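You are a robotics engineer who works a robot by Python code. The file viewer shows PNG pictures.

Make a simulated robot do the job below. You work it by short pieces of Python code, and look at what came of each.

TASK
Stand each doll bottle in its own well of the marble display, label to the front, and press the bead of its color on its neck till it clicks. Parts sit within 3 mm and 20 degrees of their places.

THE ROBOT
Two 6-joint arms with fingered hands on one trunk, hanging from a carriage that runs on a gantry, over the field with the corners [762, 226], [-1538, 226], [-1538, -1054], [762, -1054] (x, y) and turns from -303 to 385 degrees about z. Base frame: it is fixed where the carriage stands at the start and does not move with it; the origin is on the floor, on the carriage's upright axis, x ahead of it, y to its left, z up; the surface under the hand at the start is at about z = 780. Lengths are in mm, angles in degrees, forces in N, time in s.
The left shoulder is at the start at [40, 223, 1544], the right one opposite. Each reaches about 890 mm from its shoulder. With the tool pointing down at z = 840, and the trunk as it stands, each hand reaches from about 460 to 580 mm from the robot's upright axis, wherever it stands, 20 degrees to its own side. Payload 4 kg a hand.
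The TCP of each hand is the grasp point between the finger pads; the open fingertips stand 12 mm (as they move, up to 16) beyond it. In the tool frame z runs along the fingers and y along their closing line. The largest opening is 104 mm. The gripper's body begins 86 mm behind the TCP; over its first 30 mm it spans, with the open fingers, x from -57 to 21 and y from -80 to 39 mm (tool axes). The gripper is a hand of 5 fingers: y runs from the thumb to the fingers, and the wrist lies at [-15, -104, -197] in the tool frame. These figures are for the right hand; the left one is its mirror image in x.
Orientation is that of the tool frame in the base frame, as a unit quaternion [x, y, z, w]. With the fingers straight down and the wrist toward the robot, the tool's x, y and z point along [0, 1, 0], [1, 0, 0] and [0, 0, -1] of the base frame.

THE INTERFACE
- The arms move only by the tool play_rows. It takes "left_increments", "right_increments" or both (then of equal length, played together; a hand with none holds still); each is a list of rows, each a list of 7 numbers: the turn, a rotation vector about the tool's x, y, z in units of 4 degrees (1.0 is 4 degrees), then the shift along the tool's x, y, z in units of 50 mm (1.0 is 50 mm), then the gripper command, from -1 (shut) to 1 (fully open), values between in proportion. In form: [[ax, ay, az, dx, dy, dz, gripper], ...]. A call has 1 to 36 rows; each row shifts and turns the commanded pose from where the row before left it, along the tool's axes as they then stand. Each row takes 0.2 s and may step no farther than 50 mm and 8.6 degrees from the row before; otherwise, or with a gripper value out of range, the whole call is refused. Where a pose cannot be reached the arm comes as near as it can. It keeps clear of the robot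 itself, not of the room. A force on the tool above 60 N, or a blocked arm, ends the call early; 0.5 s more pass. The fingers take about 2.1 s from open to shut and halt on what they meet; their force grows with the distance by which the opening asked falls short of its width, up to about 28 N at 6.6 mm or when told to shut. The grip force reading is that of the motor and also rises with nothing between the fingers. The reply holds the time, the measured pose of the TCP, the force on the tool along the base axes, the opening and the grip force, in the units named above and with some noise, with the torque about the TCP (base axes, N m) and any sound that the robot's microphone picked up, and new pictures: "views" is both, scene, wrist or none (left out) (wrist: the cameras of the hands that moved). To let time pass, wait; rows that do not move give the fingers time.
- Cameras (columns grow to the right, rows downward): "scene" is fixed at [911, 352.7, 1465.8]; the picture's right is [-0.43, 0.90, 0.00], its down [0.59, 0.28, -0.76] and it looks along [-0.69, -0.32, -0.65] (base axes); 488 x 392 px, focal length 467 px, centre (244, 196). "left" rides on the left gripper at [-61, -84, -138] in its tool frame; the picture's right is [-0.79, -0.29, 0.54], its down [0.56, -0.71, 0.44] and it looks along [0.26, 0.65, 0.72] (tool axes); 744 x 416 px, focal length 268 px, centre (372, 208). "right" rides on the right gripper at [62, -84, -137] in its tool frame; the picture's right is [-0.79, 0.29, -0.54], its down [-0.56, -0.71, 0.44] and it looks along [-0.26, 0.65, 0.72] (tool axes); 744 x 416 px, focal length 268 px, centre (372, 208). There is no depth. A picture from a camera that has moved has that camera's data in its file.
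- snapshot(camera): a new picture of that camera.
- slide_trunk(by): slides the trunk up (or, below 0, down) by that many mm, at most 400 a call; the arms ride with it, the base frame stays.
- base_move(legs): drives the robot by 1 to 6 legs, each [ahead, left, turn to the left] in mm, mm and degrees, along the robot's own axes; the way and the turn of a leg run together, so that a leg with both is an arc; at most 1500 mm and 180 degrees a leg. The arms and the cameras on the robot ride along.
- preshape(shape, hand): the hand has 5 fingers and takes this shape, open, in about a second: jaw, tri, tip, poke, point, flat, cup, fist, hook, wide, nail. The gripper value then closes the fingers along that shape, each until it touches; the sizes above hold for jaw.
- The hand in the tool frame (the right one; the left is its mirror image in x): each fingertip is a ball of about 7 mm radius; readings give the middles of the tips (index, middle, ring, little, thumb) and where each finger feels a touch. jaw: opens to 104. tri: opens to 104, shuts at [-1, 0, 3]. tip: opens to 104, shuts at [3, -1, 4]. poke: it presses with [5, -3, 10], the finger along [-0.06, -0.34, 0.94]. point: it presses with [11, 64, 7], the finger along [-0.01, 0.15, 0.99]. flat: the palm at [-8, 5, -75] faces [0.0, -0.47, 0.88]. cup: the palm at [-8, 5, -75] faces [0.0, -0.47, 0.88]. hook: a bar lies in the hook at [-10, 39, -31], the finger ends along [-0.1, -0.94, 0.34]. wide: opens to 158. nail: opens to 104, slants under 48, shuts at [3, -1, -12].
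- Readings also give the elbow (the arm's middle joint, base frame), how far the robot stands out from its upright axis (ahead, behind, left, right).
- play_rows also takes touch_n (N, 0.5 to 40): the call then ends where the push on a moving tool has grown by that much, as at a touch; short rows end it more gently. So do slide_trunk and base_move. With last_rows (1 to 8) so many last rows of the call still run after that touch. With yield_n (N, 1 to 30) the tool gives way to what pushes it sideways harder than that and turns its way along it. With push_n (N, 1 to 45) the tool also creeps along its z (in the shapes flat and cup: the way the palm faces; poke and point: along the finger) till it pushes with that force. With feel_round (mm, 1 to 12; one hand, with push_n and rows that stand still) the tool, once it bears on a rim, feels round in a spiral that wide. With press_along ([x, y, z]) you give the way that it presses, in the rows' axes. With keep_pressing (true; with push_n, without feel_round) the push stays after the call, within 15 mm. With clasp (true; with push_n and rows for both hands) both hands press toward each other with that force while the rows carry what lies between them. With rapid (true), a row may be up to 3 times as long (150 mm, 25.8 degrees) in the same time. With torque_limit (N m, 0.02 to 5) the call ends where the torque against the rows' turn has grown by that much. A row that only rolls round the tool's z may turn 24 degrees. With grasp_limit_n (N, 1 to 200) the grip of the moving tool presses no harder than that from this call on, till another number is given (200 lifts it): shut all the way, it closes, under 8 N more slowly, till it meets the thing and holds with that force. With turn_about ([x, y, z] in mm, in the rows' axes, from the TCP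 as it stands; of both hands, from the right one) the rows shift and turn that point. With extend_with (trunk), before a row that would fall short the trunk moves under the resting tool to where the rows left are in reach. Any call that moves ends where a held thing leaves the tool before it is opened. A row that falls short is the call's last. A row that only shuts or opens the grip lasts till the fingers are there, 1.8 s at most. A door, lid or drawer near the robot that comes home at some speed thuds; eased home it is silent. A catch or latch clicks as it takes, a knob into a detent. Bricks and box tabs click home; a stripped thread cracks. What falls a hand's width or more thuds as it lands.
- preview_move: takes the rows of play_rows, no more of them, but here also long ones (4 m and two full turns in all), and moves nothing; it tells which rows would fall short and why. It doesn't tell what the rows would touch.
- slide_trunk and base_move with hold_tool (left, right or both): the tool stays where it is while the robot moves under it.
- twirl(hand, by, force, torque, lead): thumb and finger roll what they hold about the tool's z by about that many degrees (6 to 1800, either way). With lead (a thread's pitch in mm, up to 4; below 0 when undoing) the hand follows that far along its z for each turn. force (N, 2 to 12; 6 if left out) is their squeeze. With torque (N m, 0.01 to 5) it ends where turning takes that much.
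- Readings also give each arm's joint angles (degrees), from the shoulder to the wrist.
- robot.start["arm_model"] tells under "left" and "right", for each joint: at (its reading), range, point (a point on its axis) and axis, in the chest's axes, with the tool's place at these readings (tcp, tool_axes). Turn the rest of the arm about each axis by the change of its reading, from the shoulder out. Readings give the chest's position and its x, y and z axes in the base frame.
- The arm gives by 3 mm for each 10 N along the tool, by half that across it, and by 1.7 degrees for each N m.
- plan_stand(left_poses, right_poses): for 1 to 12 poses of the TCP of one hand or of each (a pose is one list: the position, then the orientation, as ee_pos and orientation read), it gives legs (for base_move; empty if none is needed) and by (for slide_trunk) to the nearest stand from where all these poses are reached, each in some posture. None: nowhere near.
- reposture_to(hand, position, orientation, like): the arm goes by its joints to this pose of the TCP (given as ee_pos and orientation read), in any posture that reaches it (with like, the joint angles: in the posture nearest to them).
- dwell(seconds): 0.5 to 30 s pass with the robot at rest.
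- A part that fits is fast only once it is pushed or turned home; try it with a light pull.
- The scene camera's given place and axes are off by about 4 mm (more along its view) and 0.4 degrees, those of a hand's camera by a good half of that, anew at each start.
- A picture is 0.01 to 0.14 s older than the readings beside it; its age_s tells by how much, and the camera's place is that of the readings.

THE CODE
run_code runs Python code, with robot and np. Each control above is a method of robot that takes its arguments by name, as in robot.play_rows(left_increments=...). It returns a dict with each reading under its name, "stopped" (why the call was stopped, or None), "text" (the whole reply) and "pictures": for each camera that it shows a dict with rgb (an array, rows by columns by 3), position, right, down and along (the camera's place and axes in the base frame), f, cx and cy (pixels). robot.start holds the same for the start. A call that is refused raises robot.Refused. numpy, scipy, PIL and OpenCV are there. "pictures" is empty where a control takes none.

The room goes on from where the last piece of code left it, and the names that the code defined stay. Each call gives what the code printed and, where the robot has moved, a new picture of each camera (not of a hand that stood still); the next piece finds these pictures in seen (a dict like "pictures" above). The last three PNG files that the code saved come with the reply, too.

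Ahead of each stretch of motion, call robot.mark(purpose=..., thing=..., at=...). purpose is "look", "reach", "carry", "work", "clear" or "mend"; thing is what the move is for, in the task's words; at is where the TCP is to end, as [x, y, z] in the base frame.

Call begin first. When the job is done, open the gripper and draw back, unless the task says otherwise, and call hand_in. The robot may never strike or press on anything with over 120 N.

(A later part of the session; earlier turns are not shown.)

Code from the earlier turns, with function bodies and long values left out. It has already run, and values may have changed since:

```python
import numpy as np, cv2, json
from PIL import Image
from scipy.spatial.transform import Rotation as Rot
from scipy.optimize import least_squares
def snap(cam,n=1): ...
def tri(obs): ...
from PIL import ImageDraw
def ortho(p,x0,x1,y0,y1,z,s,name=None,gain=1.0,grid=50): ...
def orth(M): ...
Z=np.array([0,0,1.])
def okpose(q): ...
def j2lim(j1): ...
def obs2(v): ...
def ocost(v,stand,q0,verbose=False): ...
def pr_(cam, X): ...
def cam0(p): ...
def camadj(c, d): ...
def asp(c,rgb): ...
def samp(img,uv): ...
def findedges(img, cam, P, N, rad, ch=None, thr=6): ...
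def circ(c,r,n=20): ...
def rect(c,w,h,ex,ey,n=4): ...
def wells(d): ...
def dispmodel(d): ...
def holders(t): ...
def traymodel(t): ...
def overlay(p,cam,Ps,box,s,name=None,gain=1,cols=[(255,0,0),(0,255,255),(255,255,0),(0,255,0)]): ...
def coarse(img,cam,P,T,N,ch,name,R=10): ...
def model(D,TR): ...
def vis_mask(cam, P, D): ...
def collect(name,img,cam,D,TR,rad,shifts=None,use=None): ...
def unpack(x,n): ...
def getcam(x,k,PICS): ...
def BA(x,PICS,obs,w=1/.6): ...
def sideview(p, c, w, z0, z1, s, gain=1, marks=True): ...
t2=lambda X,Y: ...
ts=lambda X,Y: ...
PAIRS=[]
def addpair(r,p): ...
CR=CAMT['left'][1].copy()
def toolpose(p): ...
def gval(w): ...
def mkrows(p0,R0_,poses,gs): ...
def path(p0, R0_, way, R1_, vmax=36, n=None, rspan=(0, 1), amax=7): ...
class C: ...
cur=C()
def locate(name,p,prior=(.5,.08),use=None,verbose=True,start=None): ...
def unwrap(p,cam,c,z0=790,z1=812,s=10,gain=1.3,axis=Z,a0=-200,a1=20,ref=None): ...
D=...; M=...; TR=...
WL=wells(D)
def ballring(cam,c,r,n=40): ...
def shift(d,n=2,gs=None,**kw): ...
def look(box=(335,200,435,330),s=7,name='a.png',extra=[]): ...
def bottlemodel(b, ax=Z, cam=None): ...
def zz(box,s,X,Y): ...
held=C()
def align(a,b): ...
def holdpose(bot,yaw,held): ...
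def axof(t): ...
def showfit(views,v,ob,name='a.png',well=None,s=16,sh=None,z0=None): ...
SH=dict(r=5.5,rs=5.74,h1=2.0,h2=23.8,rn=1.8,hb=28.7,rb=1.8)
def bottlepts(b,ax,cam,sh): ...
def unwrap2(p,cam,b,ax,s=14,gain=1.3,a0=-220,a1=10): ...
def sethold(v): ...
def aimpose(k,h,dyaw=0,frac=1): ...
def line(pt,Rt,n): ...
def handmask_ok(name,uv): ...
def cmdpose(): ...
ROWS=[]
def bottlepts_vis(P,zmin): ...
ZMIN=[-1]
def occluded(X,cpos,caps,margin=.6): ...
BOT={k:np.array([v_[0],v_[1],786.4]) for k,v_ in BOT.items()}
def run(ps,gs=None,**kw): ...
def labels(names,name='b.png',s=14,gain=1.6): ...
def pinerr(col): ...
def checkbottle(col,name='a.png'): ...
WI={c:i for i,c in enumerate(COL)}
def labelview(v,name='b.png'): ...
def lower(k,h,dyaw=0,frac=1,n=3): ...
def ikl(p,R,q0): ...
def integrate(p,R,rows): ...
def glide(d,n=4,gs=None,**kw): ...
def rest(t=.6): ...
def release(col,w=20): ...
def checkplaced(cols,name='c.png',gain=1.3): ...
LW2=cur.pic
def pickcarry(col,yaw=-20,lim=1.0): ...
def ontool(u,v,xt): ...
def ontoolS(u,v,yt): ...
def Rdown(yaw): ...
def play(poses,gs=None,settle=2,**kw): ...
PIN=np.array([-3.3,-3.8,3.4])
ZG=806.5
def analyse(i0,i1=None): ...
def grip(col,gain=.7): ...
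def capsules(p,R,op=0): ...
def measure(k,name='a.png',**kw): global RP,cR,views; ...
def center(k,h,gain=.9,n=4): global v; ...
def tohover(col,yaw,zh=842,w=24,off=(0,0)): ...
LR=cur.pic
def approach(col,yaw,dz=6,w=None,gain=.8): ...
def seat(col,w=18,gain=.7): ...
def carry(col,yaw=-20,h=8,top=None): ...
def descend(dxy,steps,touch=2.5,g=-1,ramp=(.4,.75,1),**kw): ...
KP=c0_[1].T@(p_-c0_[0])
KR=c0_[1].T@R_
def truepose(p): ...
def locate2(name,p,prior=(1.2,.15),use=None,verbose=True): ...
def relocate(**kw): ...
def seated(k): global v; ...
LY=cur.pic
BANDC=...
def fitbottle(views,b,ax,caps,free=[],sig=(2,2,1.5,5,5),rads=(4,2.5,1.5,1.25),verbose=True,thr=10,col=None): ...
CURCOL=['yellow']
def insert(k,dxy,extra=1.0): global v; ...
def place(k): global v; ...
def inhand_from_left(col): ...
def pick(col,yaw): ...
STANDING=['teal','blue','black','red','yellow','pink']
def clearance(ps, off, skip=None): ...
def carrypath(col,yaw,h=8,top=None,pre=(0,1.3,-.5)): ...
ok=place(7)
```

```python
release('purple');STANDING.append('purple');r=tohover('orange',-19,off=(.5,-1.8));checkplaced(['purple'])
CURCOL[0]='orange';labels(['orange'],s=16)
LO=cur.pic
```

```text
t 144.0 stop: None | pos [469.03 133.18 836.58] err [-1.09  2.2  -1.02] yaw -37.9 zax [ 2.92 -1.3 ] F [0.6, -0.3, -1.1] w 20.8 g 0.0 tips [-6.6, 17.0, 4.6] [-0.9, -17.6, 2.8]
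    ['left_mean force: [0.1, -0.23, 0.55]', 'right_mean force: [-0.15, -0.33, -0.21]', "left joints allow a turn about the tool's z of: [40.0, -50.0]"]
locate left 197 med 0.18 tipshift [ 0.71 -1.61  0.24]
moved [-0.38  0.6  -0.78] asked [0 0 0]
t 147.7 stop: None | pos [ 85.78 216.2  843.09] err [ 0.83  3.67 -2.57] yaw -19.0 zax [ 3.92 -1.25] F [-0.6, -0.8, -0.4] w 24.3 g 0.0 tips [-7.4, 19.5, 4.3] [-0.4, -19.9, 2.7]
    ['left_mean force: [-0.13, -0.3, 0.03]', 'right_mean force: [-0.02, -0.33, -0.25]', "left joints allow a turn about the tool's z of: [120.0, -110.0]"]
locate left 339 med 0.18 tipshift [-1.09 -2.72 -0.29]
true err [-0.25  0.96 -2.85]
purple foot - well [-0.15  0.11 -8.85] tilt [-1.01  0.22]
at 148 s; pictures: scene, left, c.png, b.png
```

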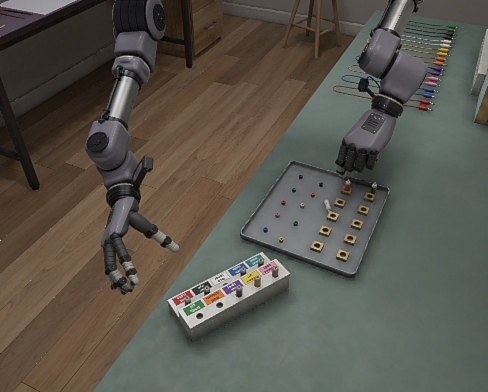

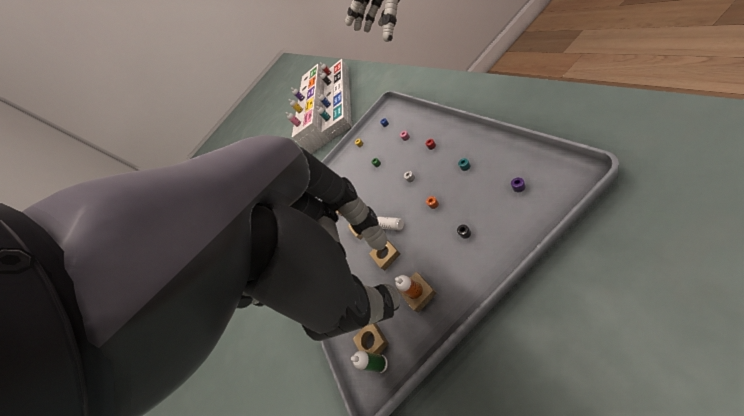

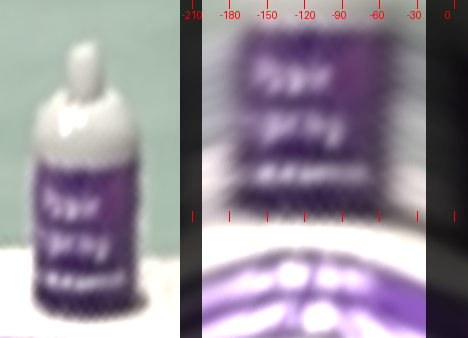

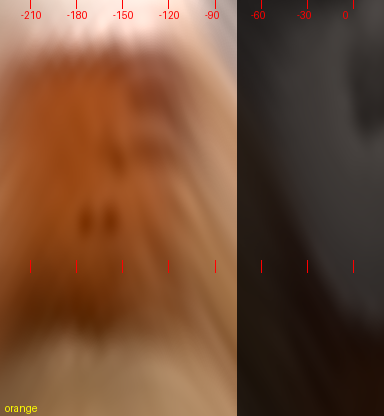

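```python
ok=pick('orange',-20);print(ok)
if ok: v=carry('orange',-24)
```

```text
t 149.2 stop: None | pos [ 84.73 213.68 818.07] err [ 0.25 -0.57  1.92] yaw -19.8 zax [ 3.95 -1.29] F [-0.6, -0.6, 0.9] w 24.3 g 0.0 tips [-7.4, 19.5, 4.3] [-0.4, -19.9, 2.7]
    ['left_mean force: [-0.22, 0.2, -0.1]', 'right_mean force: [0.07, 0.01, 0.41]', "left joints allow a turn about the tool's z of: [130.0, -200.0]"]
locate left 312 med 0.18 tipshift [ 0.08 -0.59 -1.12]
true err [ 0.32 -1.16  0.8 ]
[-0.33  1.17 -6.79]
bottle [ 79.41 212.58 786.4    0.     0.  ] sd [0.11 0.11 0.05 0.05 0.05] n [20]
orange seen - assumed [-0.6   0.22  0.  ]
t 150.7 stop: None | pos [ 85.16 216.4  811.14] err [0.59 2.49 0.97] yaw -19.7 zax [ 3.92 -1.27] F [0.1, 0.7, 0.7] w 16.8 g 0.1 tips [-7.2, 16.0, 3.8] [-0.1, -17.1, 3.2]
    ["left joints allow a turn about the tool's z of: [130.0, -200.0]"]
locate left 314 med 0.18 tipshift [ 0.23 -1.46 -0.65]
pinch err [-0.91 -0.68 -0.32]
t 152.5 stop: None | pos [ 83.95 214.45 812.13] err [-0.8  -0.01  1.87] yaw -19.8 zax [ 3.82 -1.3 ] F [-0.3, 0.9, 0.2] w 4.8 g 3.0 tips [-5.7, 7.7, 3.0] [1.2, -10.9, 3.1]
    ['left_mean force: [0.11, 0.06, 0.09]', 'left_touch: [[-3.0, 4.5, 4.1], -, -, -, [1.4, -5.5, 3.4]]', 'right_mean force: [-0.21, 0.02, -0.14]', "left joints allow a turn about the tool's z of: [130.0, -200.0]"]
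locate left 316 med 0.19 tipshift [ 0.16 -1.14 -1.34]
pinch err [ 1.02 -0.02  0.63]
grip ok False pinch height 20.724838691220725
bottle [ 80.02 212.53 786.4    1.77   2.05] sd [0.7  0.7  0.1  1.41 1.39] n [15]
pinched at [-1.21 -3.48  3.44] tilt [1.31 4.2 ]
False
at 152 s; pictures: scene, left, a.png, b.png, c.png
```

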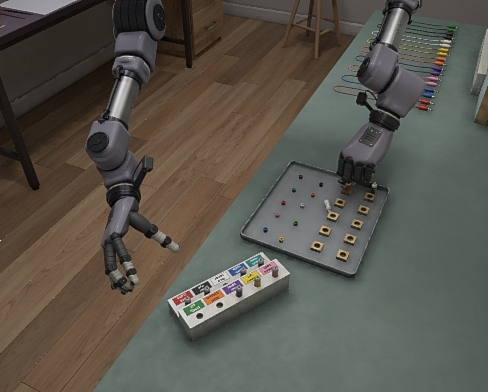

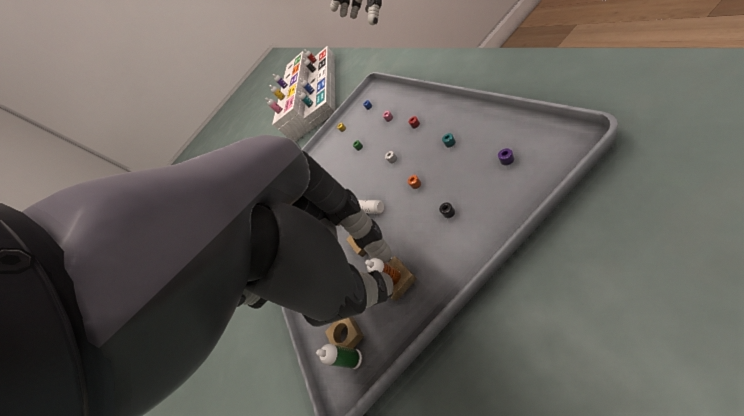

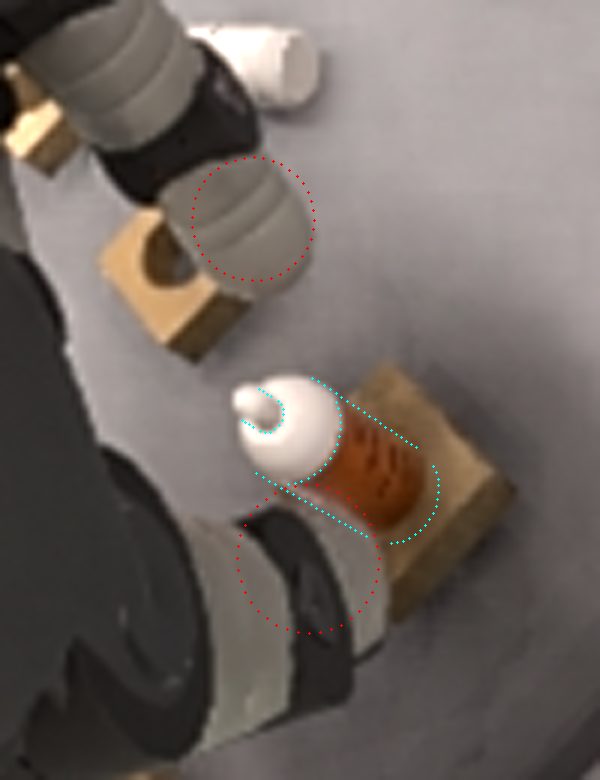

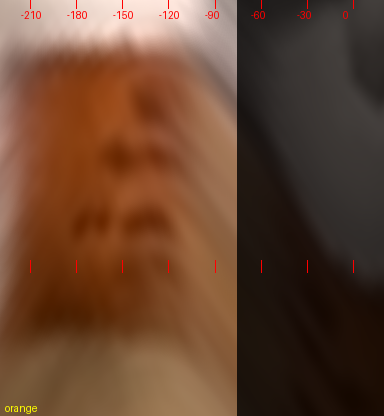

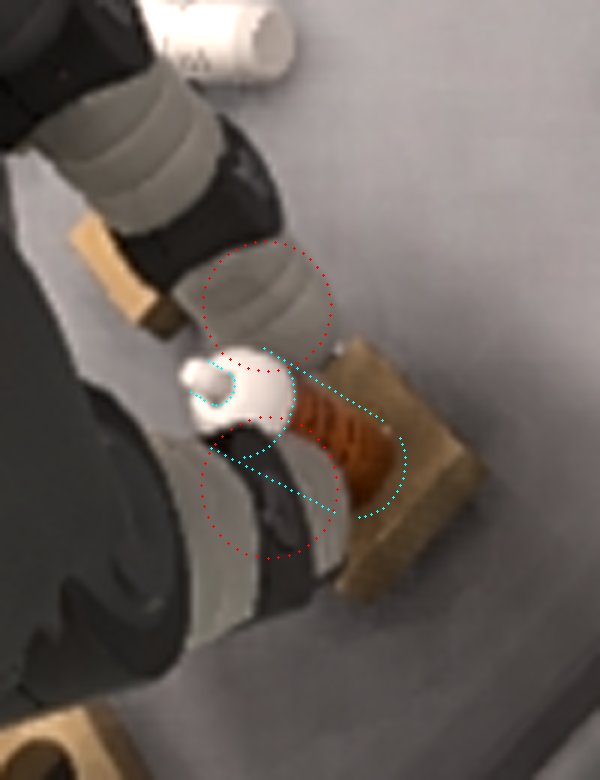

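```python
r=rest(.8);print(r['left_grip_width'],r['left_grasp_force'],r.get('left_touch'));pc=inhand_from_left('orange')
```

```text
locate left 315 med 0.19 tipshift [ 0.15 -1.11 -1.31]
t 153.3 drift [ 0.24 -0.08  0.17] meanF [0.05, 0.09, 0.1] [-45.2, 25.3, 0.0, 110.7, 48.6, -27.6, -41.6]
2.8 2.9 [[-3.9, 4.7, 4.5], None, None, None, [0.0, -5.6, 3.8]]
bottle [ 80.1  212.45 786.4    0.66   0.27] sd [0.69 0.7  0.1  1.37 1.38] n [15]
pinched at [-2.   -3.79  3.4 ] tilt [0.26 4.  ]
at 153 s; pictures: scene, c.png
```

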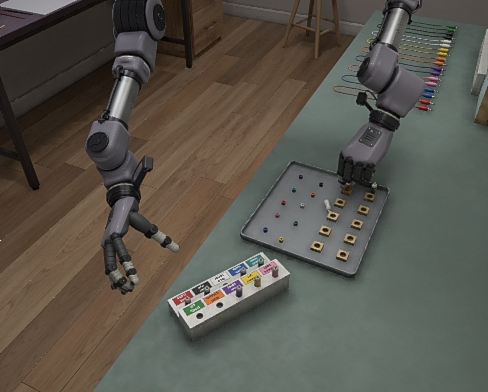

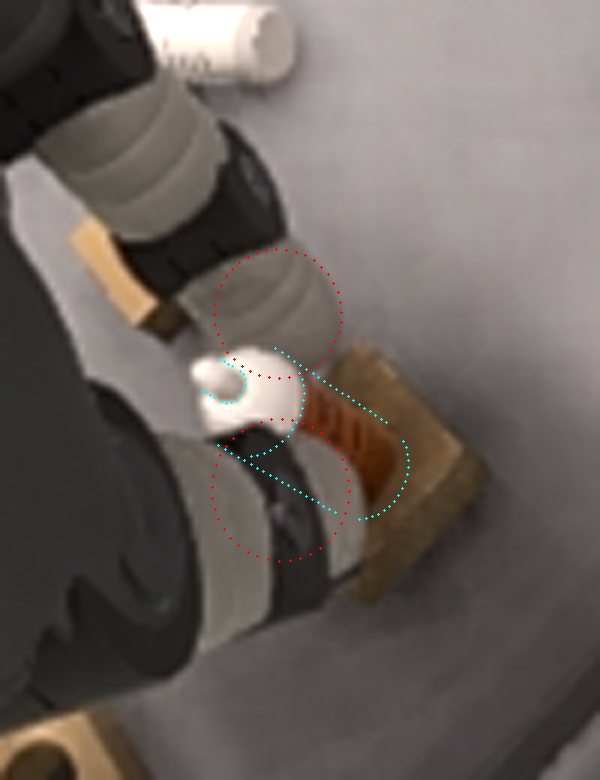

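```python
robot.mark(purpose='mend',thing='orange doll bottle (grip anew, centred)',at=[*BOT['orange'][:2].tolist(),ZG+3.3])
r=shift([0,0,0],1,gval(19.5))
vv=checkbottle('orange');labels(['orange'],s=16);BOT['orange'][:2]=vv[:2]
PIN=np.array([-3.7,-3.9,3.4]);ZG=806.3
print(cur.R.T@pinerr('orange'))
glide(pinerr('orange')*.85,3);print(cur.R.T@pinerr('orange'))
```

```text
t 154.8 stop: None | pos [ 84.19 214.33 812.16] err [-0.15  1.11  1.2 ] yaw -19.8 zax [ 3.84 -1.31] F [-0.4, 0.0, 0.5] w 19.8 g 0.0 tips [-7.3, 15.6, 4.1] [0.6, -17.3, 3.2]
    ['left_mean force: [-0.05, 0.07, 0.34]', 'right_mean force: [-0.02, 0.09, -0.21]', "left joints allow a turn about the tool's z of: [130.0, -200.0]"]
locate left 310 med 0.19 tipshift [ 0.16 -1.13 -1.41]
moved [ 0.   -0.02 -0.21] asked [0 0 0]
bottle [ 80.1  213.11 786.4    0.     0.  ] sd [0.12 0.12 0.05 0.05 0.05] n [19]
orange seen - assumed [0.08 0.75 0.  ]
[ 2.17 -0.37  0.76]
t 155.9 stop: None | pos [ 85.29 216.03 809.93] err [ 0.57  1.   -0.16] yaw -19.8 zax [ 3.98 -1.28] F [-0.1, 0.0, -0.4] w 19.3 g 0.1 tips [-7.3, 15.6, 4.1] [0.6, -17.3, 3.2]
    ['left_mean force: [0.06, 0.21, -0.1]', 'right_mean force: [0.1, 0.07, -0.07]', "left joints allow a turn about the tool's z of: [140.0, -200.0]"]
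locate left 314 med 0.19 tipshift [-0.3  -0.98 -0.32]
moved [ 0.64  1.84 -1.14] asked [ 0.37  1.82 -0.66]
[ 0.21 -0.27 -0.39]
at 156 s; pictures: scene, left, a.png, b.png
```

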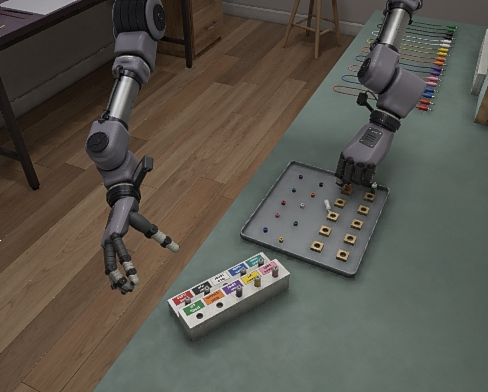

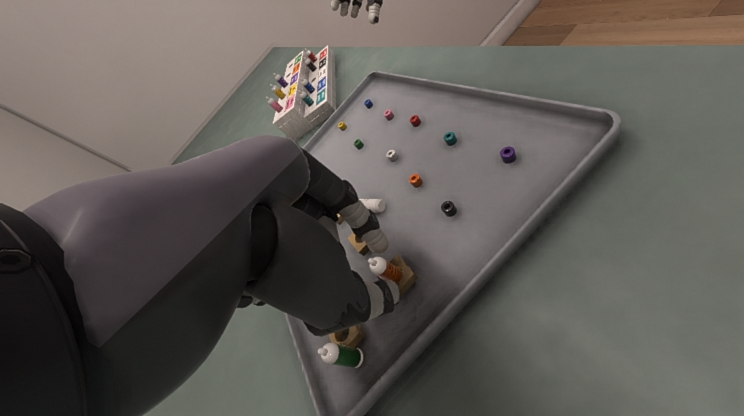

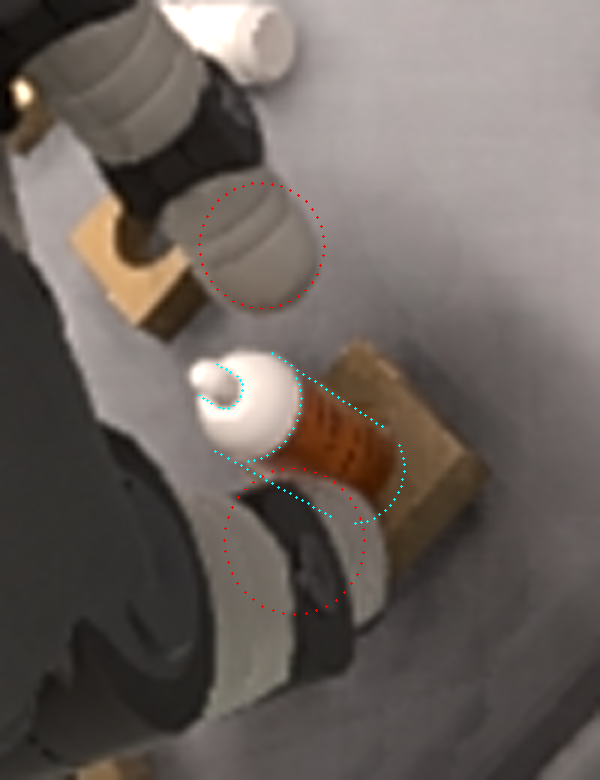

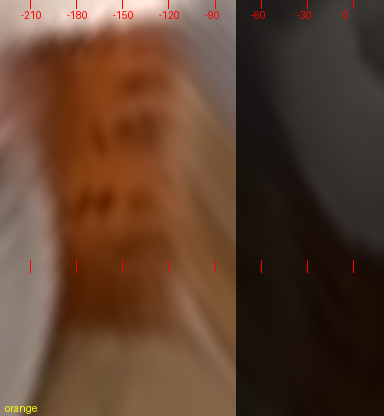

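```python
grip('orange');pc=inhand_from_left('orange')
if cur.r['left_grasp_force']>4 and cur.r['left_grip_width']>4.5 and -5.5<pc[0]<-2: v=carry('orange',-22)
```

```text
t 157.2 stop: None | pos [ 85.16 216.13 809.9 ] err [0.17 1.08 0.29] yaw -19.8 zax [ 3.96 -1.28] F [-0.4, -0.2, 0.5] w 8.1 g 4.7 tips [-6.3, 9.5, 4.3] [-0.3, -10.8, 2.6]
    ['left_mean force: [-0.04, 0.02, 0.01]', 'left_touch: [[-4.3, 4.6, 2.7], -, -, -, [-0.2, -5.2, 2.5]]', 'right_mean force: [0.12, 0.07, -0.21]', "left joints allow a turn about the tool's z of: [140.0, -200.0]"]
locate left 314 med 0.18 tipshift [-0.3  -1.06 -0.32]
moved [-0.14  0.01 -0.02] asked [0 0 0]
pinch err [ 0.24 -0.14 -0.4 ]
grip ok True pinch height 19.50769807772781
bottle [ 80.5  213.25 786.41   3.72   1.04] sd [0.69 0.7  0.1  1.43 1.39] n [16]
pinched at [-2.43 -2.67  3.53] tilt [1.18 5.32]
rows 20 clearance 9.093587896472627
t 161.8 stop: None | pos [502.91 115.97 852.13] err [ 1.62  2.1  -2.05] yaw -21.9 zax [ 5.31 -0.94] F [0.7, 0.5, 1.0] w 7.5 g 2.9 tips [-6.3, 9.5, 4.3] [-0.3, -10.8, 2.6]
    ['left_mean force: [0.06, 0.05, -0.29]', 'left_touch: [[-4.5, 5.5, 3.4], -, -, -, [-0.3, -5.3, 2.8]]', 'right_mean force: [0.1, 0.05, -0.07]', "left joints allow a turn about the tool's z of: [50.0, -20.0]"]
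locate left 170 med 0.18 tipshift [-0.5  -2.27  1.5 ]
true err [ 1.11 -0.17 -0.55]
bottle [500.59 112.17 829.93  -2.58   2.02] sd [0.11 0.14 0.08 0.31 0.35] n [53, 31]
foot - well [2.35 0.91 6.57] tilt [-2.58  2.02]
in hand: bottom [-2.53 -3.28 23.45] tilt [1.97 2.12] at h21 [-1.81 -2.5   2.48]
at 162 s; pictures: scene, left, c.png, a.png, b.png
```

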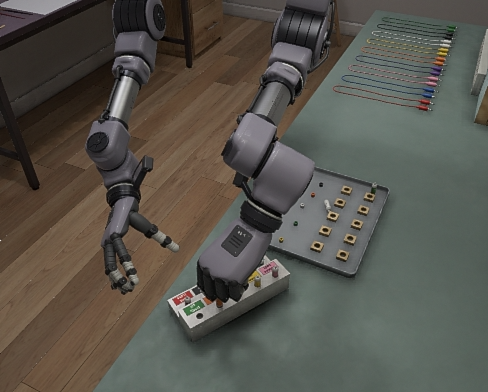

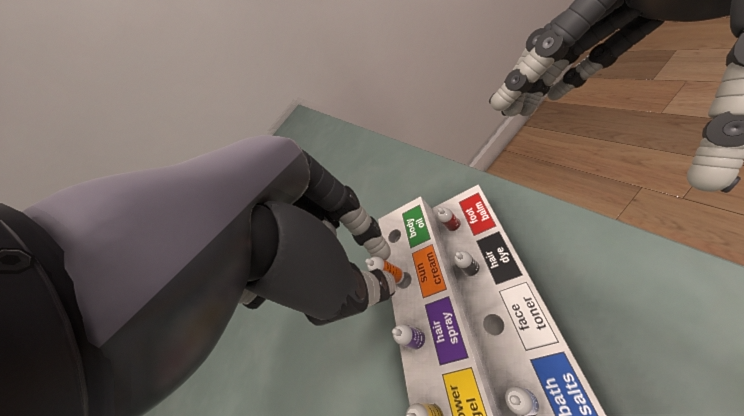

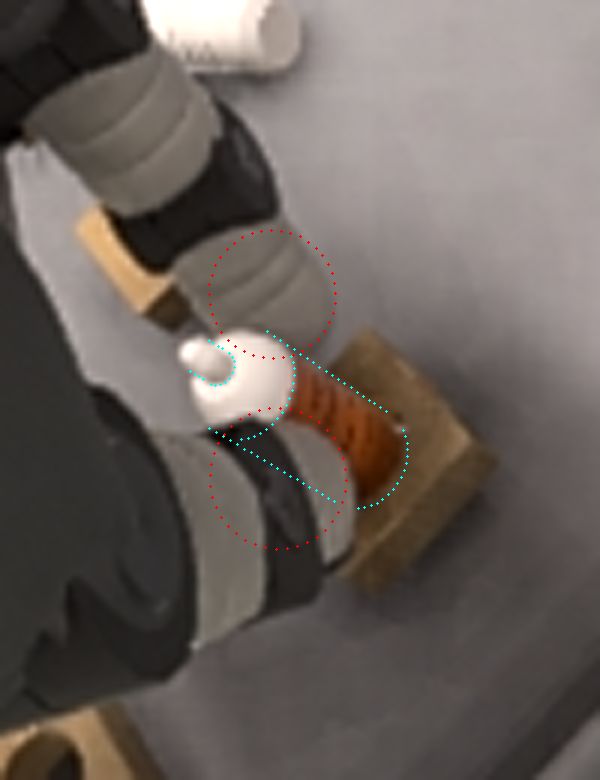

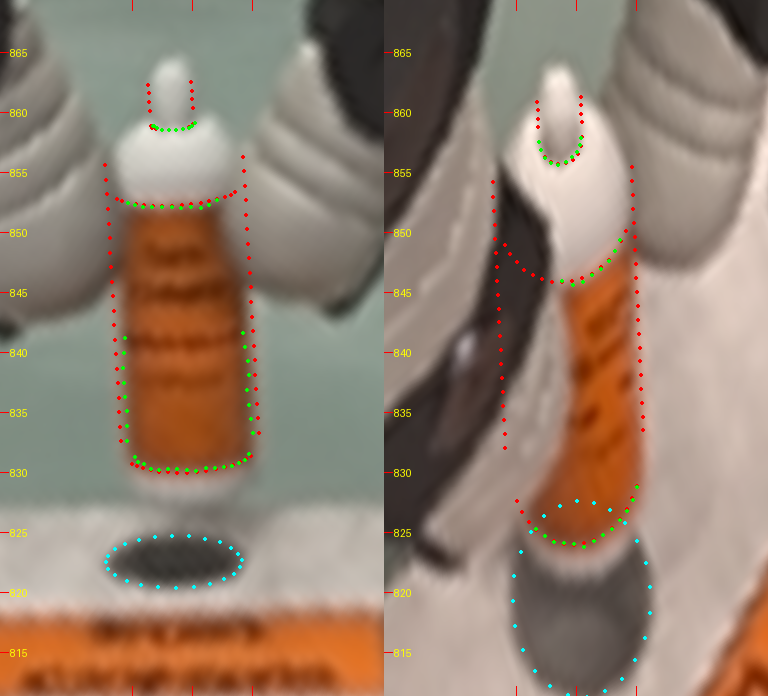

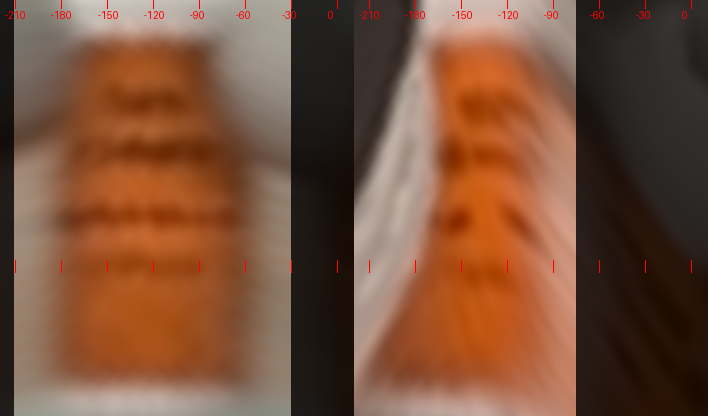

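```python
def center(k,h,gain=.9,n=4):
    global v
    d=WL[k]+[0,0,h]-v[:3];d[:2]*=gain;p0=cur.p.copy()
    rv=Rot.from_matrix(align(axof(v[3:5]),Z)).as_rotvec()*(.8 if np.hypot(*v[3:5])>2.4 and h>2.5 else 0)
    if rv.any(): n=5
    s=np.arange(1,n+1)/n;s=1-(1-s)**2;ps=[]
    for f_ in s:
        Rr=Rot.from_rotvec(rv*f_).as_matrix();ps.append((v[:3]+d*f_+Rr@(cur.p-v[:3]),Rr@cur.R))
    b0=v[:3].copy();r=play(ps,-1);relocate();v=measure(k);print('foot moved',v[:3]-b0,'asked',d);return v
ok=place(8);print(ok)
```

```text
t 163.3 stop: None | pos [501.31 113.89 851.87] err [-0.18  1.54  2.07] yaw -22.0 zax [3.14 0.54] F [-0.2, -0.3, -0.8] w 7.5 g 2.6 tips [-6.3, 9.5, 4.3] [-0.3, -10.8, 2.6]
    ['left_mean force: [-0.17, -0.16, -0.09]', 'left_touch: [[-3.7, 5.1, 4.0], -, -, -, [0.4, -5.0, 3.1]]', 'right_mean force: [-0.13, -0.14, 0.27]', "left joints allow a turn about the tool's z of: [50.0, -20.0]"]
locate left 167 med 0.21 tipshift [-0.22 -2.15 -1.64]
bottle [498.49 110.94 826.38  -0.44   0.42] sd [0.11 0.15 0.09 0.32 0.36] n [53, 31]
foot - well [ 0.24 -0.32  3.02] tilt [-0.44  0.42]
in hand: bottom [-2.37 -3.21 23.67] tilt [1.81 2.08] at h21 [-1.71 -2.45  2.69]
foot moved [-2.11 -1.23 -3.55] asked [-1.76 -0.69 -3.77]
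t 166.0 stop: None | pos [500.05 112.79 839.03] err [-0.99  0.95  1.82] yaw -22.0 zax [3.12 0.51] F [0.3, 1.3, 0.4] w 7.6 g 3.5 tips [-6.3, 9.5, 4.3] [-0.3, -10.8, 2.6]
    ['left_touch: [[-4.1, 5.4, 3.1], -, -, -, [0.9, -5.1, 3.1]]', "left joints allow a turn about the tool's z of: [40.0, -20.0]"]
locate left 155 med 0.17 tipshift [ 1.2  -1.49 -0.12]
moved [  0.16  -0.43 -11.32]
bottle [498.26 111.33 814.68   0.74  -1.08] sd [0.28 0.29 0.15 0.67 0.62] n [21, 18]
foot - well [ 0.02  0.08 -8.68] tilt [ 0.74 -1.08] hand says [ 0.41 -0.73 -8.3 ]
True
at 166 s; pictures: scene, left, a.png
```

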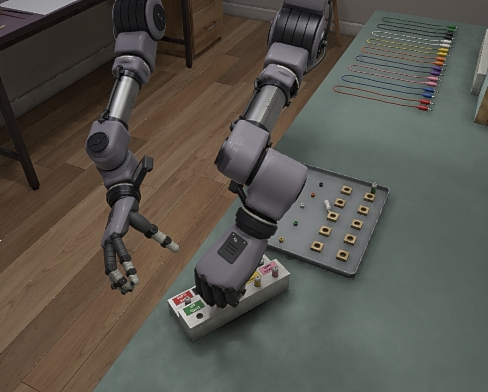

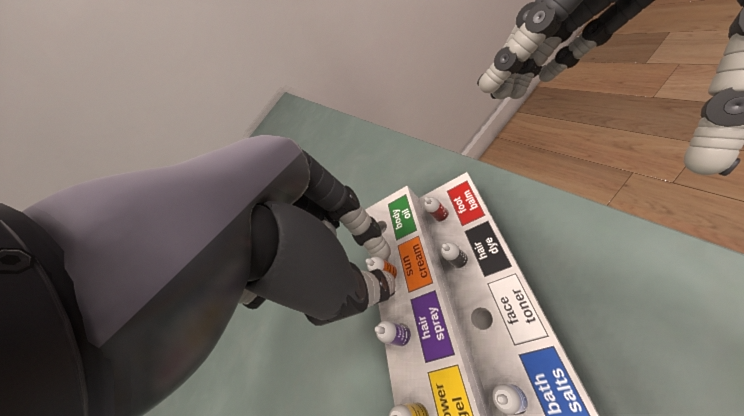

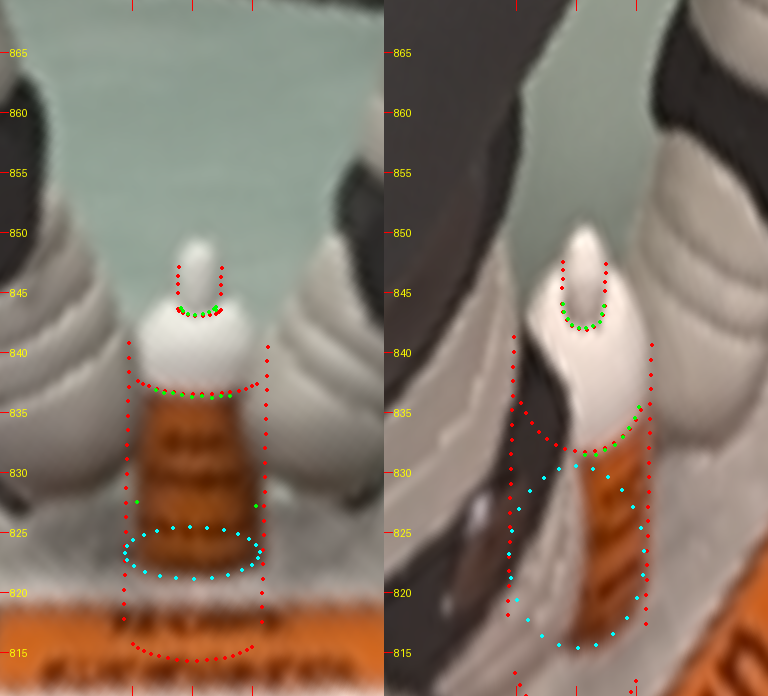

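```python
CURCOL[0]='green';ZMIN[0]=780
g,_=tri([(asp(LW2['cam'],None),301,392),(asp(LR['cam'],None),330+412/4,180+822/4)]);print(g,_)
vw=[(LW2,LW2['cam']),(LR,LR['cam']),(LO,LO['cam'])]
vg,ob,sh=fitbottle(vw,np.r_[g[:2],786.4],Z,[],sig=(2,2,.3,.05,.05));showfit(vw,vg,ob,'a.png',s=10,z0=772)
BOT['green'][:2]=vg[:2]
Image.fromarray(np.hstack([unwrap2(p,c,BOT['green'],Z,16,2,a0=-230,a1=20) for p,c in [vw[0],vw[2]]])).save('b.png')
```

```text
[ 64.59 267.93 817.22] [array([-0.2, -0.6]), array([0.5, 0.6])]
bottle [ 64.73 267.58 786.18   0.     0.  ] sd [0.07 0.12 0.16 0.05 0.05] n [15, 11, 16]
at 166 s; pictures: a.png, b.png
```

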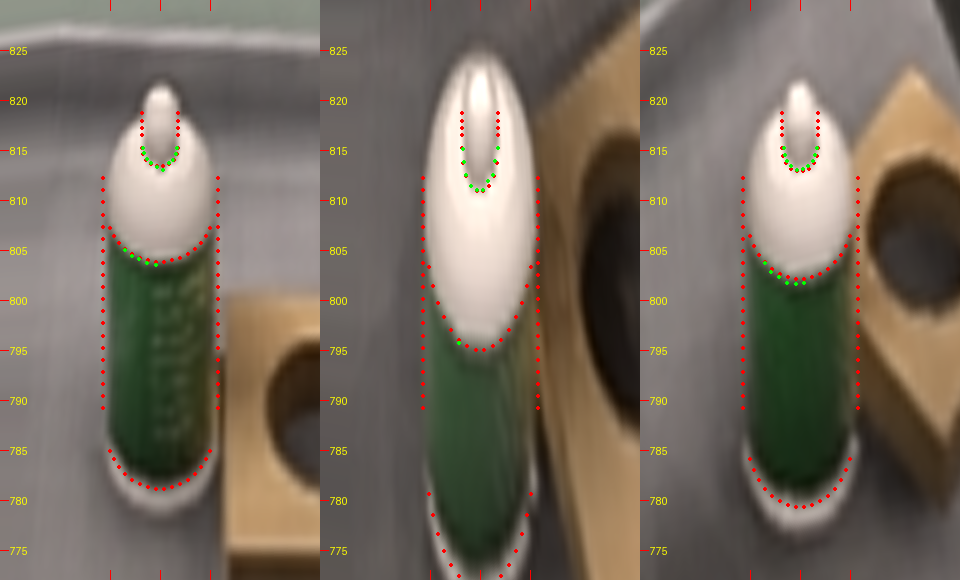

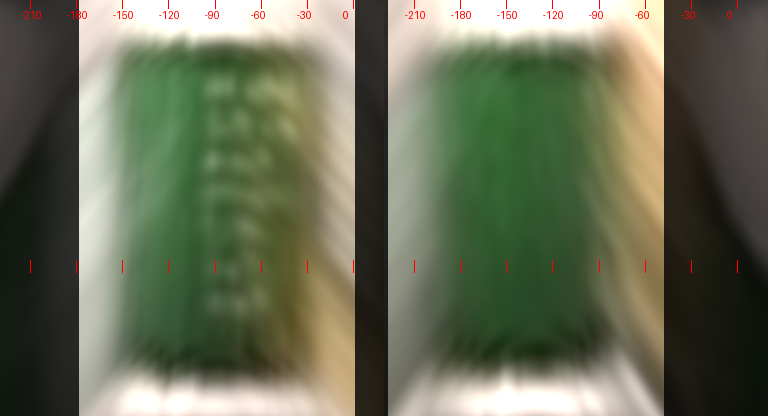

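```python
q=np.array([-45,25,0,110,48,-27,-41.])
for yw in range(-20,-181,-20):
    Rg=Rdown(yw);pt=np.array([*BOT['green'][:2],ZG])-Rg@PIN;q=ikl(pt,Rg,q);q2=ikl(pt+[0,0,50],Rg,q);print(yw,q,q2)
q=np.array([30,-8,0,55,20,-50,-45.])
for yw in (-30,-20,-10,0,10):
    Rg=Rdown(yw);pt=WL[9]+[0,0,11]-Rg@PIN;q=ikl(pt,Rg,q);q2=ikl(pt+[0,0,40],Rg,q);print(yw,q,round(q[1]-j2lim(q[0]),1),round(q2[1]-j2lim(q2[0]),1))
# the lying white bottle: pose and layout of its print
def unwrapL(p,cam,b,ax,s=14,gain=1.0):
    e=np.cross(ax,Z);e/=np.linalg.norm(e);up=np.cross(e,ax)
    an=np.radians(np.arange(-150,150,np.degrees(1/s/5.5)));hh=np.arange(26,0,-1/s)
    Nn=np.cos(an)[:,None]*up+np.sin(an)[:,None]*np.cross(ax,up)
    im=samp(p['rgb'].astype(np.float32)*gain,pr_(cam,b+5.5*Nn[None]+(hh[:,None]*ax)[:,None]));im[:,Nn@(cam[0]-b)<0]*=.2
    im=Image.fromarray(np.clip(im,0,255).astype(np.uint8));dr=ImageDraw.Draw(im)
    for a in range(-120,150,30):
        u=np.radians(a+150)*5.5*s;dr.line([(u,0),(u,8)],fill=(255,0,0));dr.text((u-10,9),str(a),fill=(255,0,0))
    return np.array(im)
Image.fromarray(np.hstack([ortho(asp(p['cam'],p['rgb']),120,180,170,215,791.5,11,None,grid=10) for p in (LY,LR)])).save('a.png')
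```

```text
-20 [-46.77  36.96   0.   106.49  64.14 -21.05 -46.84] [-54.94  44.33   0.   115.43  49.88 -16.07 -26.61]
-40 [-42.19  43.06   0.   103.28  84.8  -33.86 -74.54] [-51.36  54.63   0.   113.72  83.91 -24.09 -63.54]
-60 [-35.54  43.36   0.    99.33  87.8  -51.29 -90.62] [-43.92  55.29   0.   109.84  93.11 -42.09 -83.88]
-80 [ -28.23   40.36    0.     96.11   82.71  -69.7  -102.84] [-35.28  50.87   0.   106.82  89.3  -63.08 -96.08]
-100 [ -21.44   35.33    0.     93.81   73.32  -87.21 -115.02] [ -27.13   44.21    0.    104.87   80.89  -83.78 -107.4 ]
-120 [ -16.07   28.91    0.     92.32   60.22 -102.46 -129.2 ] [ -20.63   36.2     0.    103.89   68.98 -102.64 -120.56]
-140 [ -12.58   21.61    0.     91.18   42.89 -113.81 -147.03] [ -16.24   27.09    0.    103.33   52.05 -118.16 -138.16]
-160 [ -11.2    14.25    0.     89.92   21.81 -119.08 -168.68] [ -14.02   17.51    0.    102.06   28.25 -127.17 -162.72]
-180 [ -12.11    7.97    0.     89.13    0.61 -117.41 -191.02] [ -14.28    9.51    0.    100.46    2.57 -126.57 -190.18]
-30 [ 32.02  -6.58   0.    45.17  25.67 -46.54 -50.75] 8.4 6.4
-20 [ 28.54  -8.59   0.    49.13  15.92 -42.12 -36.69] 5.1 3.8
-10 [ 26.25 -10.71   0.    50.32   4.05 -37.7  -20.89] 2.6 1.2
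0 [ 24.91 -12.64   0.    49.19 -10.22 -33.98  -2.41] 0.4 -1.2
10 [ 24.43 -14.13   0.    46.29 -26.33 -31.97  18.75] -1.1 -3.1
at 166 s; pictures: a.png
```

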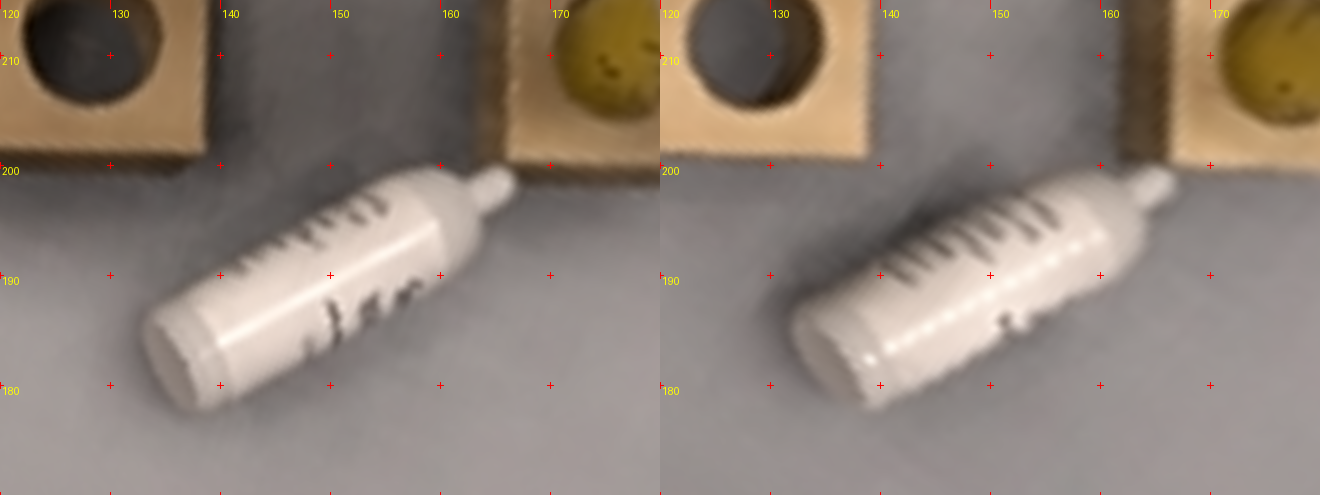

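```python
release('orange');STANDING.append('orange');r=tohover('green',-95,off=(0,-1.5));CURCOL[0]='orange';checkplaced(['orange'])
CURCOL[0]='green';ZMIN[0]=780;vv=checkbottle('green')
def unwrap2(p,cam,b,ax,s=14,gain=1.3,a0=-220,a1=10):
    an=np.radians(np.arange(a0,a1,np.degrees(1/s/5.5)));hh=np.arange(26,0,-1/s)
    Nn=np.stack([np.cos(an),np.sin(an),0*an],1)@align(Z,ax).T
    X=b+5.5*Nn[None]+(hh[:,None]*ax)[:,None]
    im=samp(p['rgb'].astype(np.float32)*gain,pr_(cam,X))
    im[:,Nn@(cam[0]-b)<0]*=.2
    im=Image.fromarray(np.clip(im,0,255).astype(np.uint8));dr=ImageDraw.Draw(im)
    for a in range(int(np.ceil(a0/30)*30),a1,30):
        u=np.radians(a-a0)*5.5*s;dr.line([(u,0),(u,8)],fill=(255,0,0));dr.text((u-10,9),str(a),fill=(255,0,0));dr.line([(u,16.3*s),(u,17*s)],fill=(255,0,0))
    return np.array(im)
Image.fromarray(unwrap2(cur.pic,cur.cam,vv[:3],Z,18,1.8,a0=20,a1=230)).save('b.png')
```

```text
t 167.5 stop: None | pos [499.9  112.49 838.86] err [-1.35  1.18 -0.05] yaw -22.0 zax [3.1  0.48] F [-0.4, 0.8, 0.1] w 19.8 g 0.1 tips [-7.6, 15.8, 3.2] [0.3, -18.5, 2.9]
    ['left_mean force: [0.0, 0.38, 0.35]', 'right_mean force: [-0.05, 0.14, 0.08]', "left joints allow a turn about the tool's z of: [40.0, -20.0]"]
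locate left 157 med 0.21 tipshift [ 0.65 -1.68 -0.79]
moved [-0.7  -0.5  -0.84] asked [0 0 0]
t 172.8 stop: None | pos [ 68.86 267.39 843.15] err [ 0.76  5.27 -2.52] yaw -95.0 zax [-0.11 -3.77] F [0.8, 0.7, 0.2] w 23.3 g 0.0 tips [-7.3, 18.3, 4.7] [0.6, -19.6, 3.1]
    ['left_mean force: [0.18, 0.11, -0.01]', 'right_mean force: [0.0, 0.08, 0.04]', "left joints allow a turn about the tool's z of: [40.0, -250.0]"]
locate left 100 med 0.13 tipshift [-2.4  -3.59  0.94]
true err [-1.65  1.69 -1.57]
orange foot - well [ 0.12 -0.02 -9.1 ] tilt [ 0.86 -0.41]
bottle [ 64.65 268.13 786.4    0.    -0.  ] sd [0.13 0.13 0.05 0.05 0.05] n [14]
green seen - assumed [-0.09  0.55  0.  ]
at 173 s; pictures: scene, left, c.png, a.png, b.png
```

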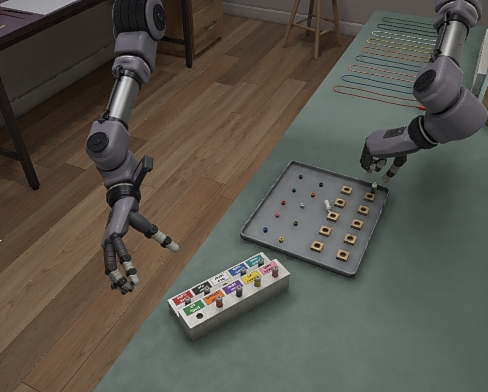

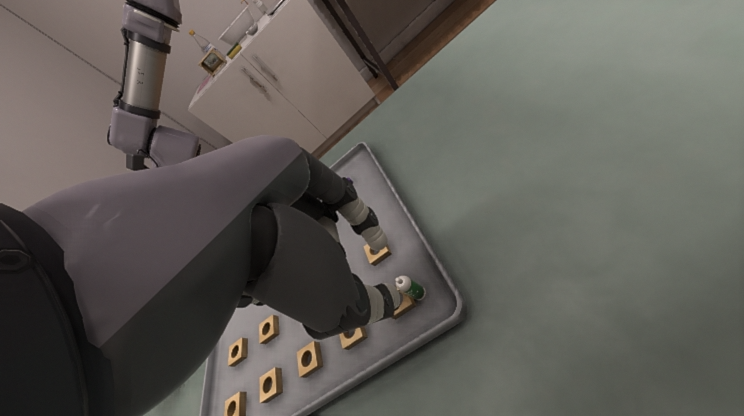

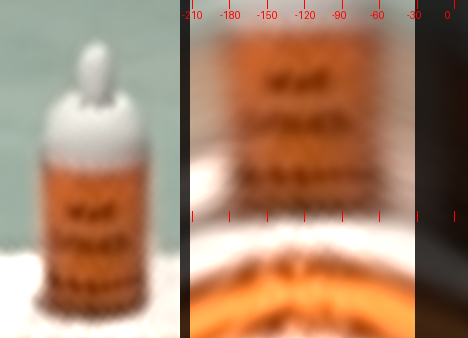

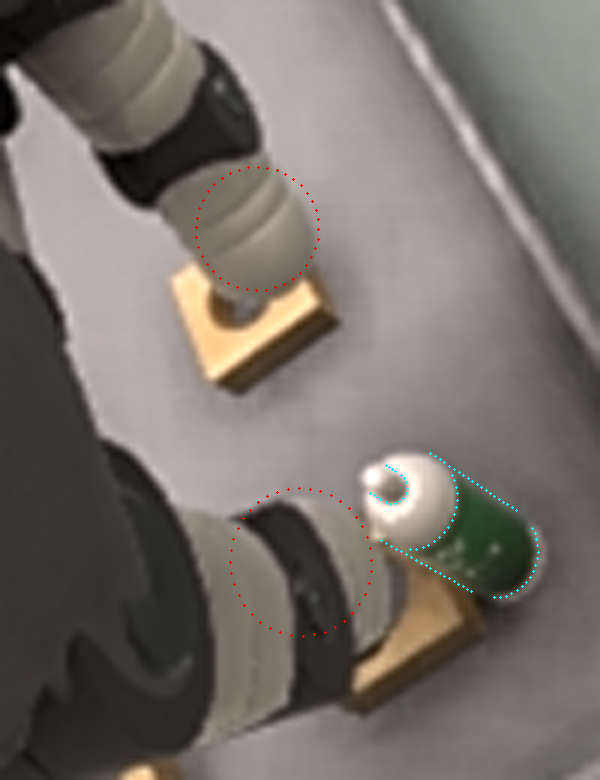

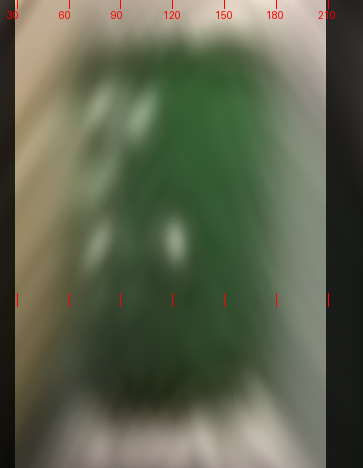

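```python
good=[e for e in ROWS if 'cam' in e['pic'] and e['r']['stopped'] is None and (len(e['rows'])<=1 or np.allclose(e['rows'][-1][:6],0))]
print(len(good))
C0=[cam0(e['pic']) for e in good];CL=[e['pic']['cam'] for e in good];Q0=np.array([0,38,170.]);O0=np.array([300,180,810.])
def Gcam(c,g):
    Rg=cv2.Rodrigues(np.radians(g[3:6]))[0];return (O0+Rg@(c[0]-O0)*(1+g[6]*1e-3)+g[:3],Rg@c[1],*c[2:])
def fres(y,pr=True):
    res=[]
    for a,b in zip(C0,CL):
        c=Gcam(camadj(a,y[:6]),y[6:]);res.append(np.r_[((c[0]+c[1]@Q0)-(b[0]+b[1]@Q0))/.7,np.degrees(cv2.Rodrigues(c[1]@b[1].T)[0].ravel())/.08])
    res=np.array(res)
    return np.r_[res.ravel(),y[:6]/[3,3,3,.3,.3,.3],y[6:]/[3,3,2,.2,.2,.3,3]] if pr else res
s=least_squares(fres,np.r_[M[1],np.zeros(7)],loss='soft_l1');Y=s.x;print('M',Y[:6],'old',M[1],'G',Y[6:]);print('sd',np.sqrt(np.diag(np.linalg.inv(s.jac.T@s.jac))))
print('rms before',np.sqrt((fres(np.r_[M[1],np.zeros(7)],False)**2).mean(0))*[.7,.7,.7,.08,.08,.08],'after',np.sqrt((fres(Y,False)**2).mean(0))*[.7,.7,.7,.08,.08,.08])
print('given cam in tool',np.mean([a for a,b in PAIRS],0),np.std([a for a,b in PAIRS],0));CRm=orth(np.mean([b for a,b in PAIRS],0));print(np.degrees(cv2.Rodrigues(CR.T@CRm)[0].ravel()))
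# true tool pose expressed in my tool frame
CTm=np.mean([a for a,b in PAIRS],0);ct=camadj((CTm,CRm,1,0,0),Y[:6])   # real camera in the true tool frame
myp=ct[0]+ct[1]@KP;myR=ct[1]@KR;print('my tool frame in the true one',myp,np.degrees(cv2.Rodrigues(myR)[0].ravel()),'pinch in true frame',myp+myR@PIN)
```

```text
54
M [ 0.15 -1.74  0.2   0.14  0.14 -0.14] old [ 0.74 -0.29 -1.97  0.14  0.09 -0.1 ] G [-2.14 -0.72  0.34  0.03 -0.01 -0.05  0.57]
sd [0.96 0.83 1.14 0.03 0.04 0.04 0.3  0.29 1.65 0.03 0.03 0.04 0.73]
rms before [0.76 1.58 0.83 0.05 0.06 0.08] after [0.62 0.54 0.81 0.05 0.05 0.06]
given cam in tool [ -61.07  -83.9  -137.22] [0.84 0.79 1.09]
[-0.06 -0.01  0.02]
my tool frame in the true one [0.13 2.53 0.98] [ 0.06 -0.02 -0.02] pinch in true frame [-3.57 -1.38  4.38]
at 173 s; pictures: none, as the robot has not moved
```

```python
MYP=myp.copy()
def mkrows(p0,R0_,poses,gs):
    rows=[];p=p0-R0_@MYP;R=R0_
    for (p1,R1_),g in zip(poses,gs):
        p1=p1-R1_@MYP;rv=np.degrees(Rot.from_matrix(R.T@R1_).as_rotvec())
        rows.append([float(v) for v in [*(rv/4),*(R.T@(p1-p)/50),g]]);p,R=p1,R1_
    return rows
def locate2(name,p,prior=(1.0,.09),use=None,verbose=True):
    img=p['rgb'].astype(np.float32);c0=Gcam(camadj(cam0(p),Y[:6]),Y[6:]);P=model(D,TR)[0];sig=np.repeat(prior,3)
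    best=None
    for du in (-2.6,-1.3,0,1.3,2.6):
        for dv in (-2.6,-1.3,0,1.3,2.6):
            d=np.array([du*.65,dv*.65,0,0,0,0]);ii,uv,n=collect(name,img,camadj(c0,d),D,TR,1.25,use=use)
            if best is None or len(ii)>best[0]: best=(len(ii),d)
    d=best[1]
    for rad in [2.25,1.5,1.25]:
        ii,uv,n=collect(name,img,camadj(c0,d),D,TR,rad,use=use)
        def f(d):
            e=((pr_(camadj(c0,d),P[ii])-uv)*n).sum(1)
            return np.r_[np.sign(e)*np.sqrt(.16*np.log1p(e*e/.16))/.5,d/sig]
        d=least_squares(f,d).x
    cam=camadj(c0,d);e=((pr_(cam,P[ii])-uv)*n).sum(1)
    sh=cam[0]+cam[1]@Q0-(c0[0]+c0[1]@Q0)
    if verbose: print('locate',len(e),'med',np.median(np.abs(e)).round(2),'tipshift',sh)
    p['cam']=cam;p['shift']=sh
    return cam
def _play(poses,gs,**kw):
    rows=mkrows(cur.p,cur.R,poses,gs)
    r=robot.play_rows(left_increments=rows,**kw)
    cur.g=gs[-1];cur.r=r;cur.aim=poses[-1];cur.pic=snap('left',4);addpair(r,cur.pic)
    known=('clock','left_','right_','trunk','robot x','stands','chest','left joints')
    ex=[l for l in r['text'].split('\n') if not l.startswith(known) and not l.startswith('stopped')]
    print('t',r['clock'],'F',r['left_contact_force'],'mean',r.get('left_mean force'),'w',r['left_grip_width'],'g',r['left_grasp_force'],'tips',r['left_fingertips'][0],r['left_fingertips'][4],'touch',[t for t in (r.get('left_touch') or []) if t],'STOP:'+str(r['stopped']) if r['stopped'] else '',ex or '')
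    return r
del BANDC['green']
_fb=fitbottle
def fitbottle(*a,**k):
    if CURCOL[0]=='green' and 'col' not in k: k['col']='black'
    return _fb(*a,**k)
relocate();ZMIN[0]=780;vv=checkbottle('green');BOT['green'][:2]=vv[:2]
PIN=np.array([-3.8,-3.9,3.4])
ok=pick('green',-95);print(ok)
```

```text
locate 104 med 0.12 tipshift [-0.09 -0.87  0.91]
bottle [ 64.94 267.85 786.4   -0.01   0.01] sd [0.09 0.08 0.05 0.05 0.05] n [50]
green seen - assumed [ 0.21  0.27 -0.  ]
t 174.3 F [0.5, 0.6, 0.1] mean [0.66, 0.37, 0.06] w 23.3 g 0.2 tips [-7.3, 18.3, 4.7] [0.6, -19.6, 3.1] touch []  
locate 49 med 0.12 tipshift [ 0.06  0.34 -0.18]
true err [ 0.49 -1.2  -1.13]
[-0.51  1.18 -4.86]
bottle [ 64.8  268.05 786.4   -0.01   0.01] sd [0.08 0.08 0.05 0.05 0.05] n [42]
green seen - assumed [-0.15  0.2  -0.  ]
t 175.8 F [-0.3, -0.7, 0.0] mean None w 18.3 g 0.2 tips [-7.3, 15.6, 4.5] [0.2, -16.8, 2.8] touch []  
locate 45 med 0.12 tipshift [-0.62  0.28 -1.18]
pinch err [ 0.4   0.16 -0.59]
t 177.6 F [1.4, -0.5, -0.2] mean [0.12, 0.14, 0.02] w 6.0 g 5.1 tips [-6.4, 9.9, 3.9] [1.1, -9.6, 3.3] touch [[-4.1, 5.9, 4.2], [-0.8, -4.4, 3.4]]  
locate 48 med 0.1 tipshift [-0.69  0.59 -1.08]
pinch err [ 0.6  -0.05  0.68]
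grip ok True pinch height 20.57894922576952
bottle [ 66.1  266.95 786.42  -1.01  -2.45] sd [0.2  0.19 0.1  0.45 0.46] n [31]
pinched at [-2.09 -2.02  3.53] tilt [-0.36  4.89]
True
at 178 s; pictures: scene, left, a.png, b.png, c.png
```

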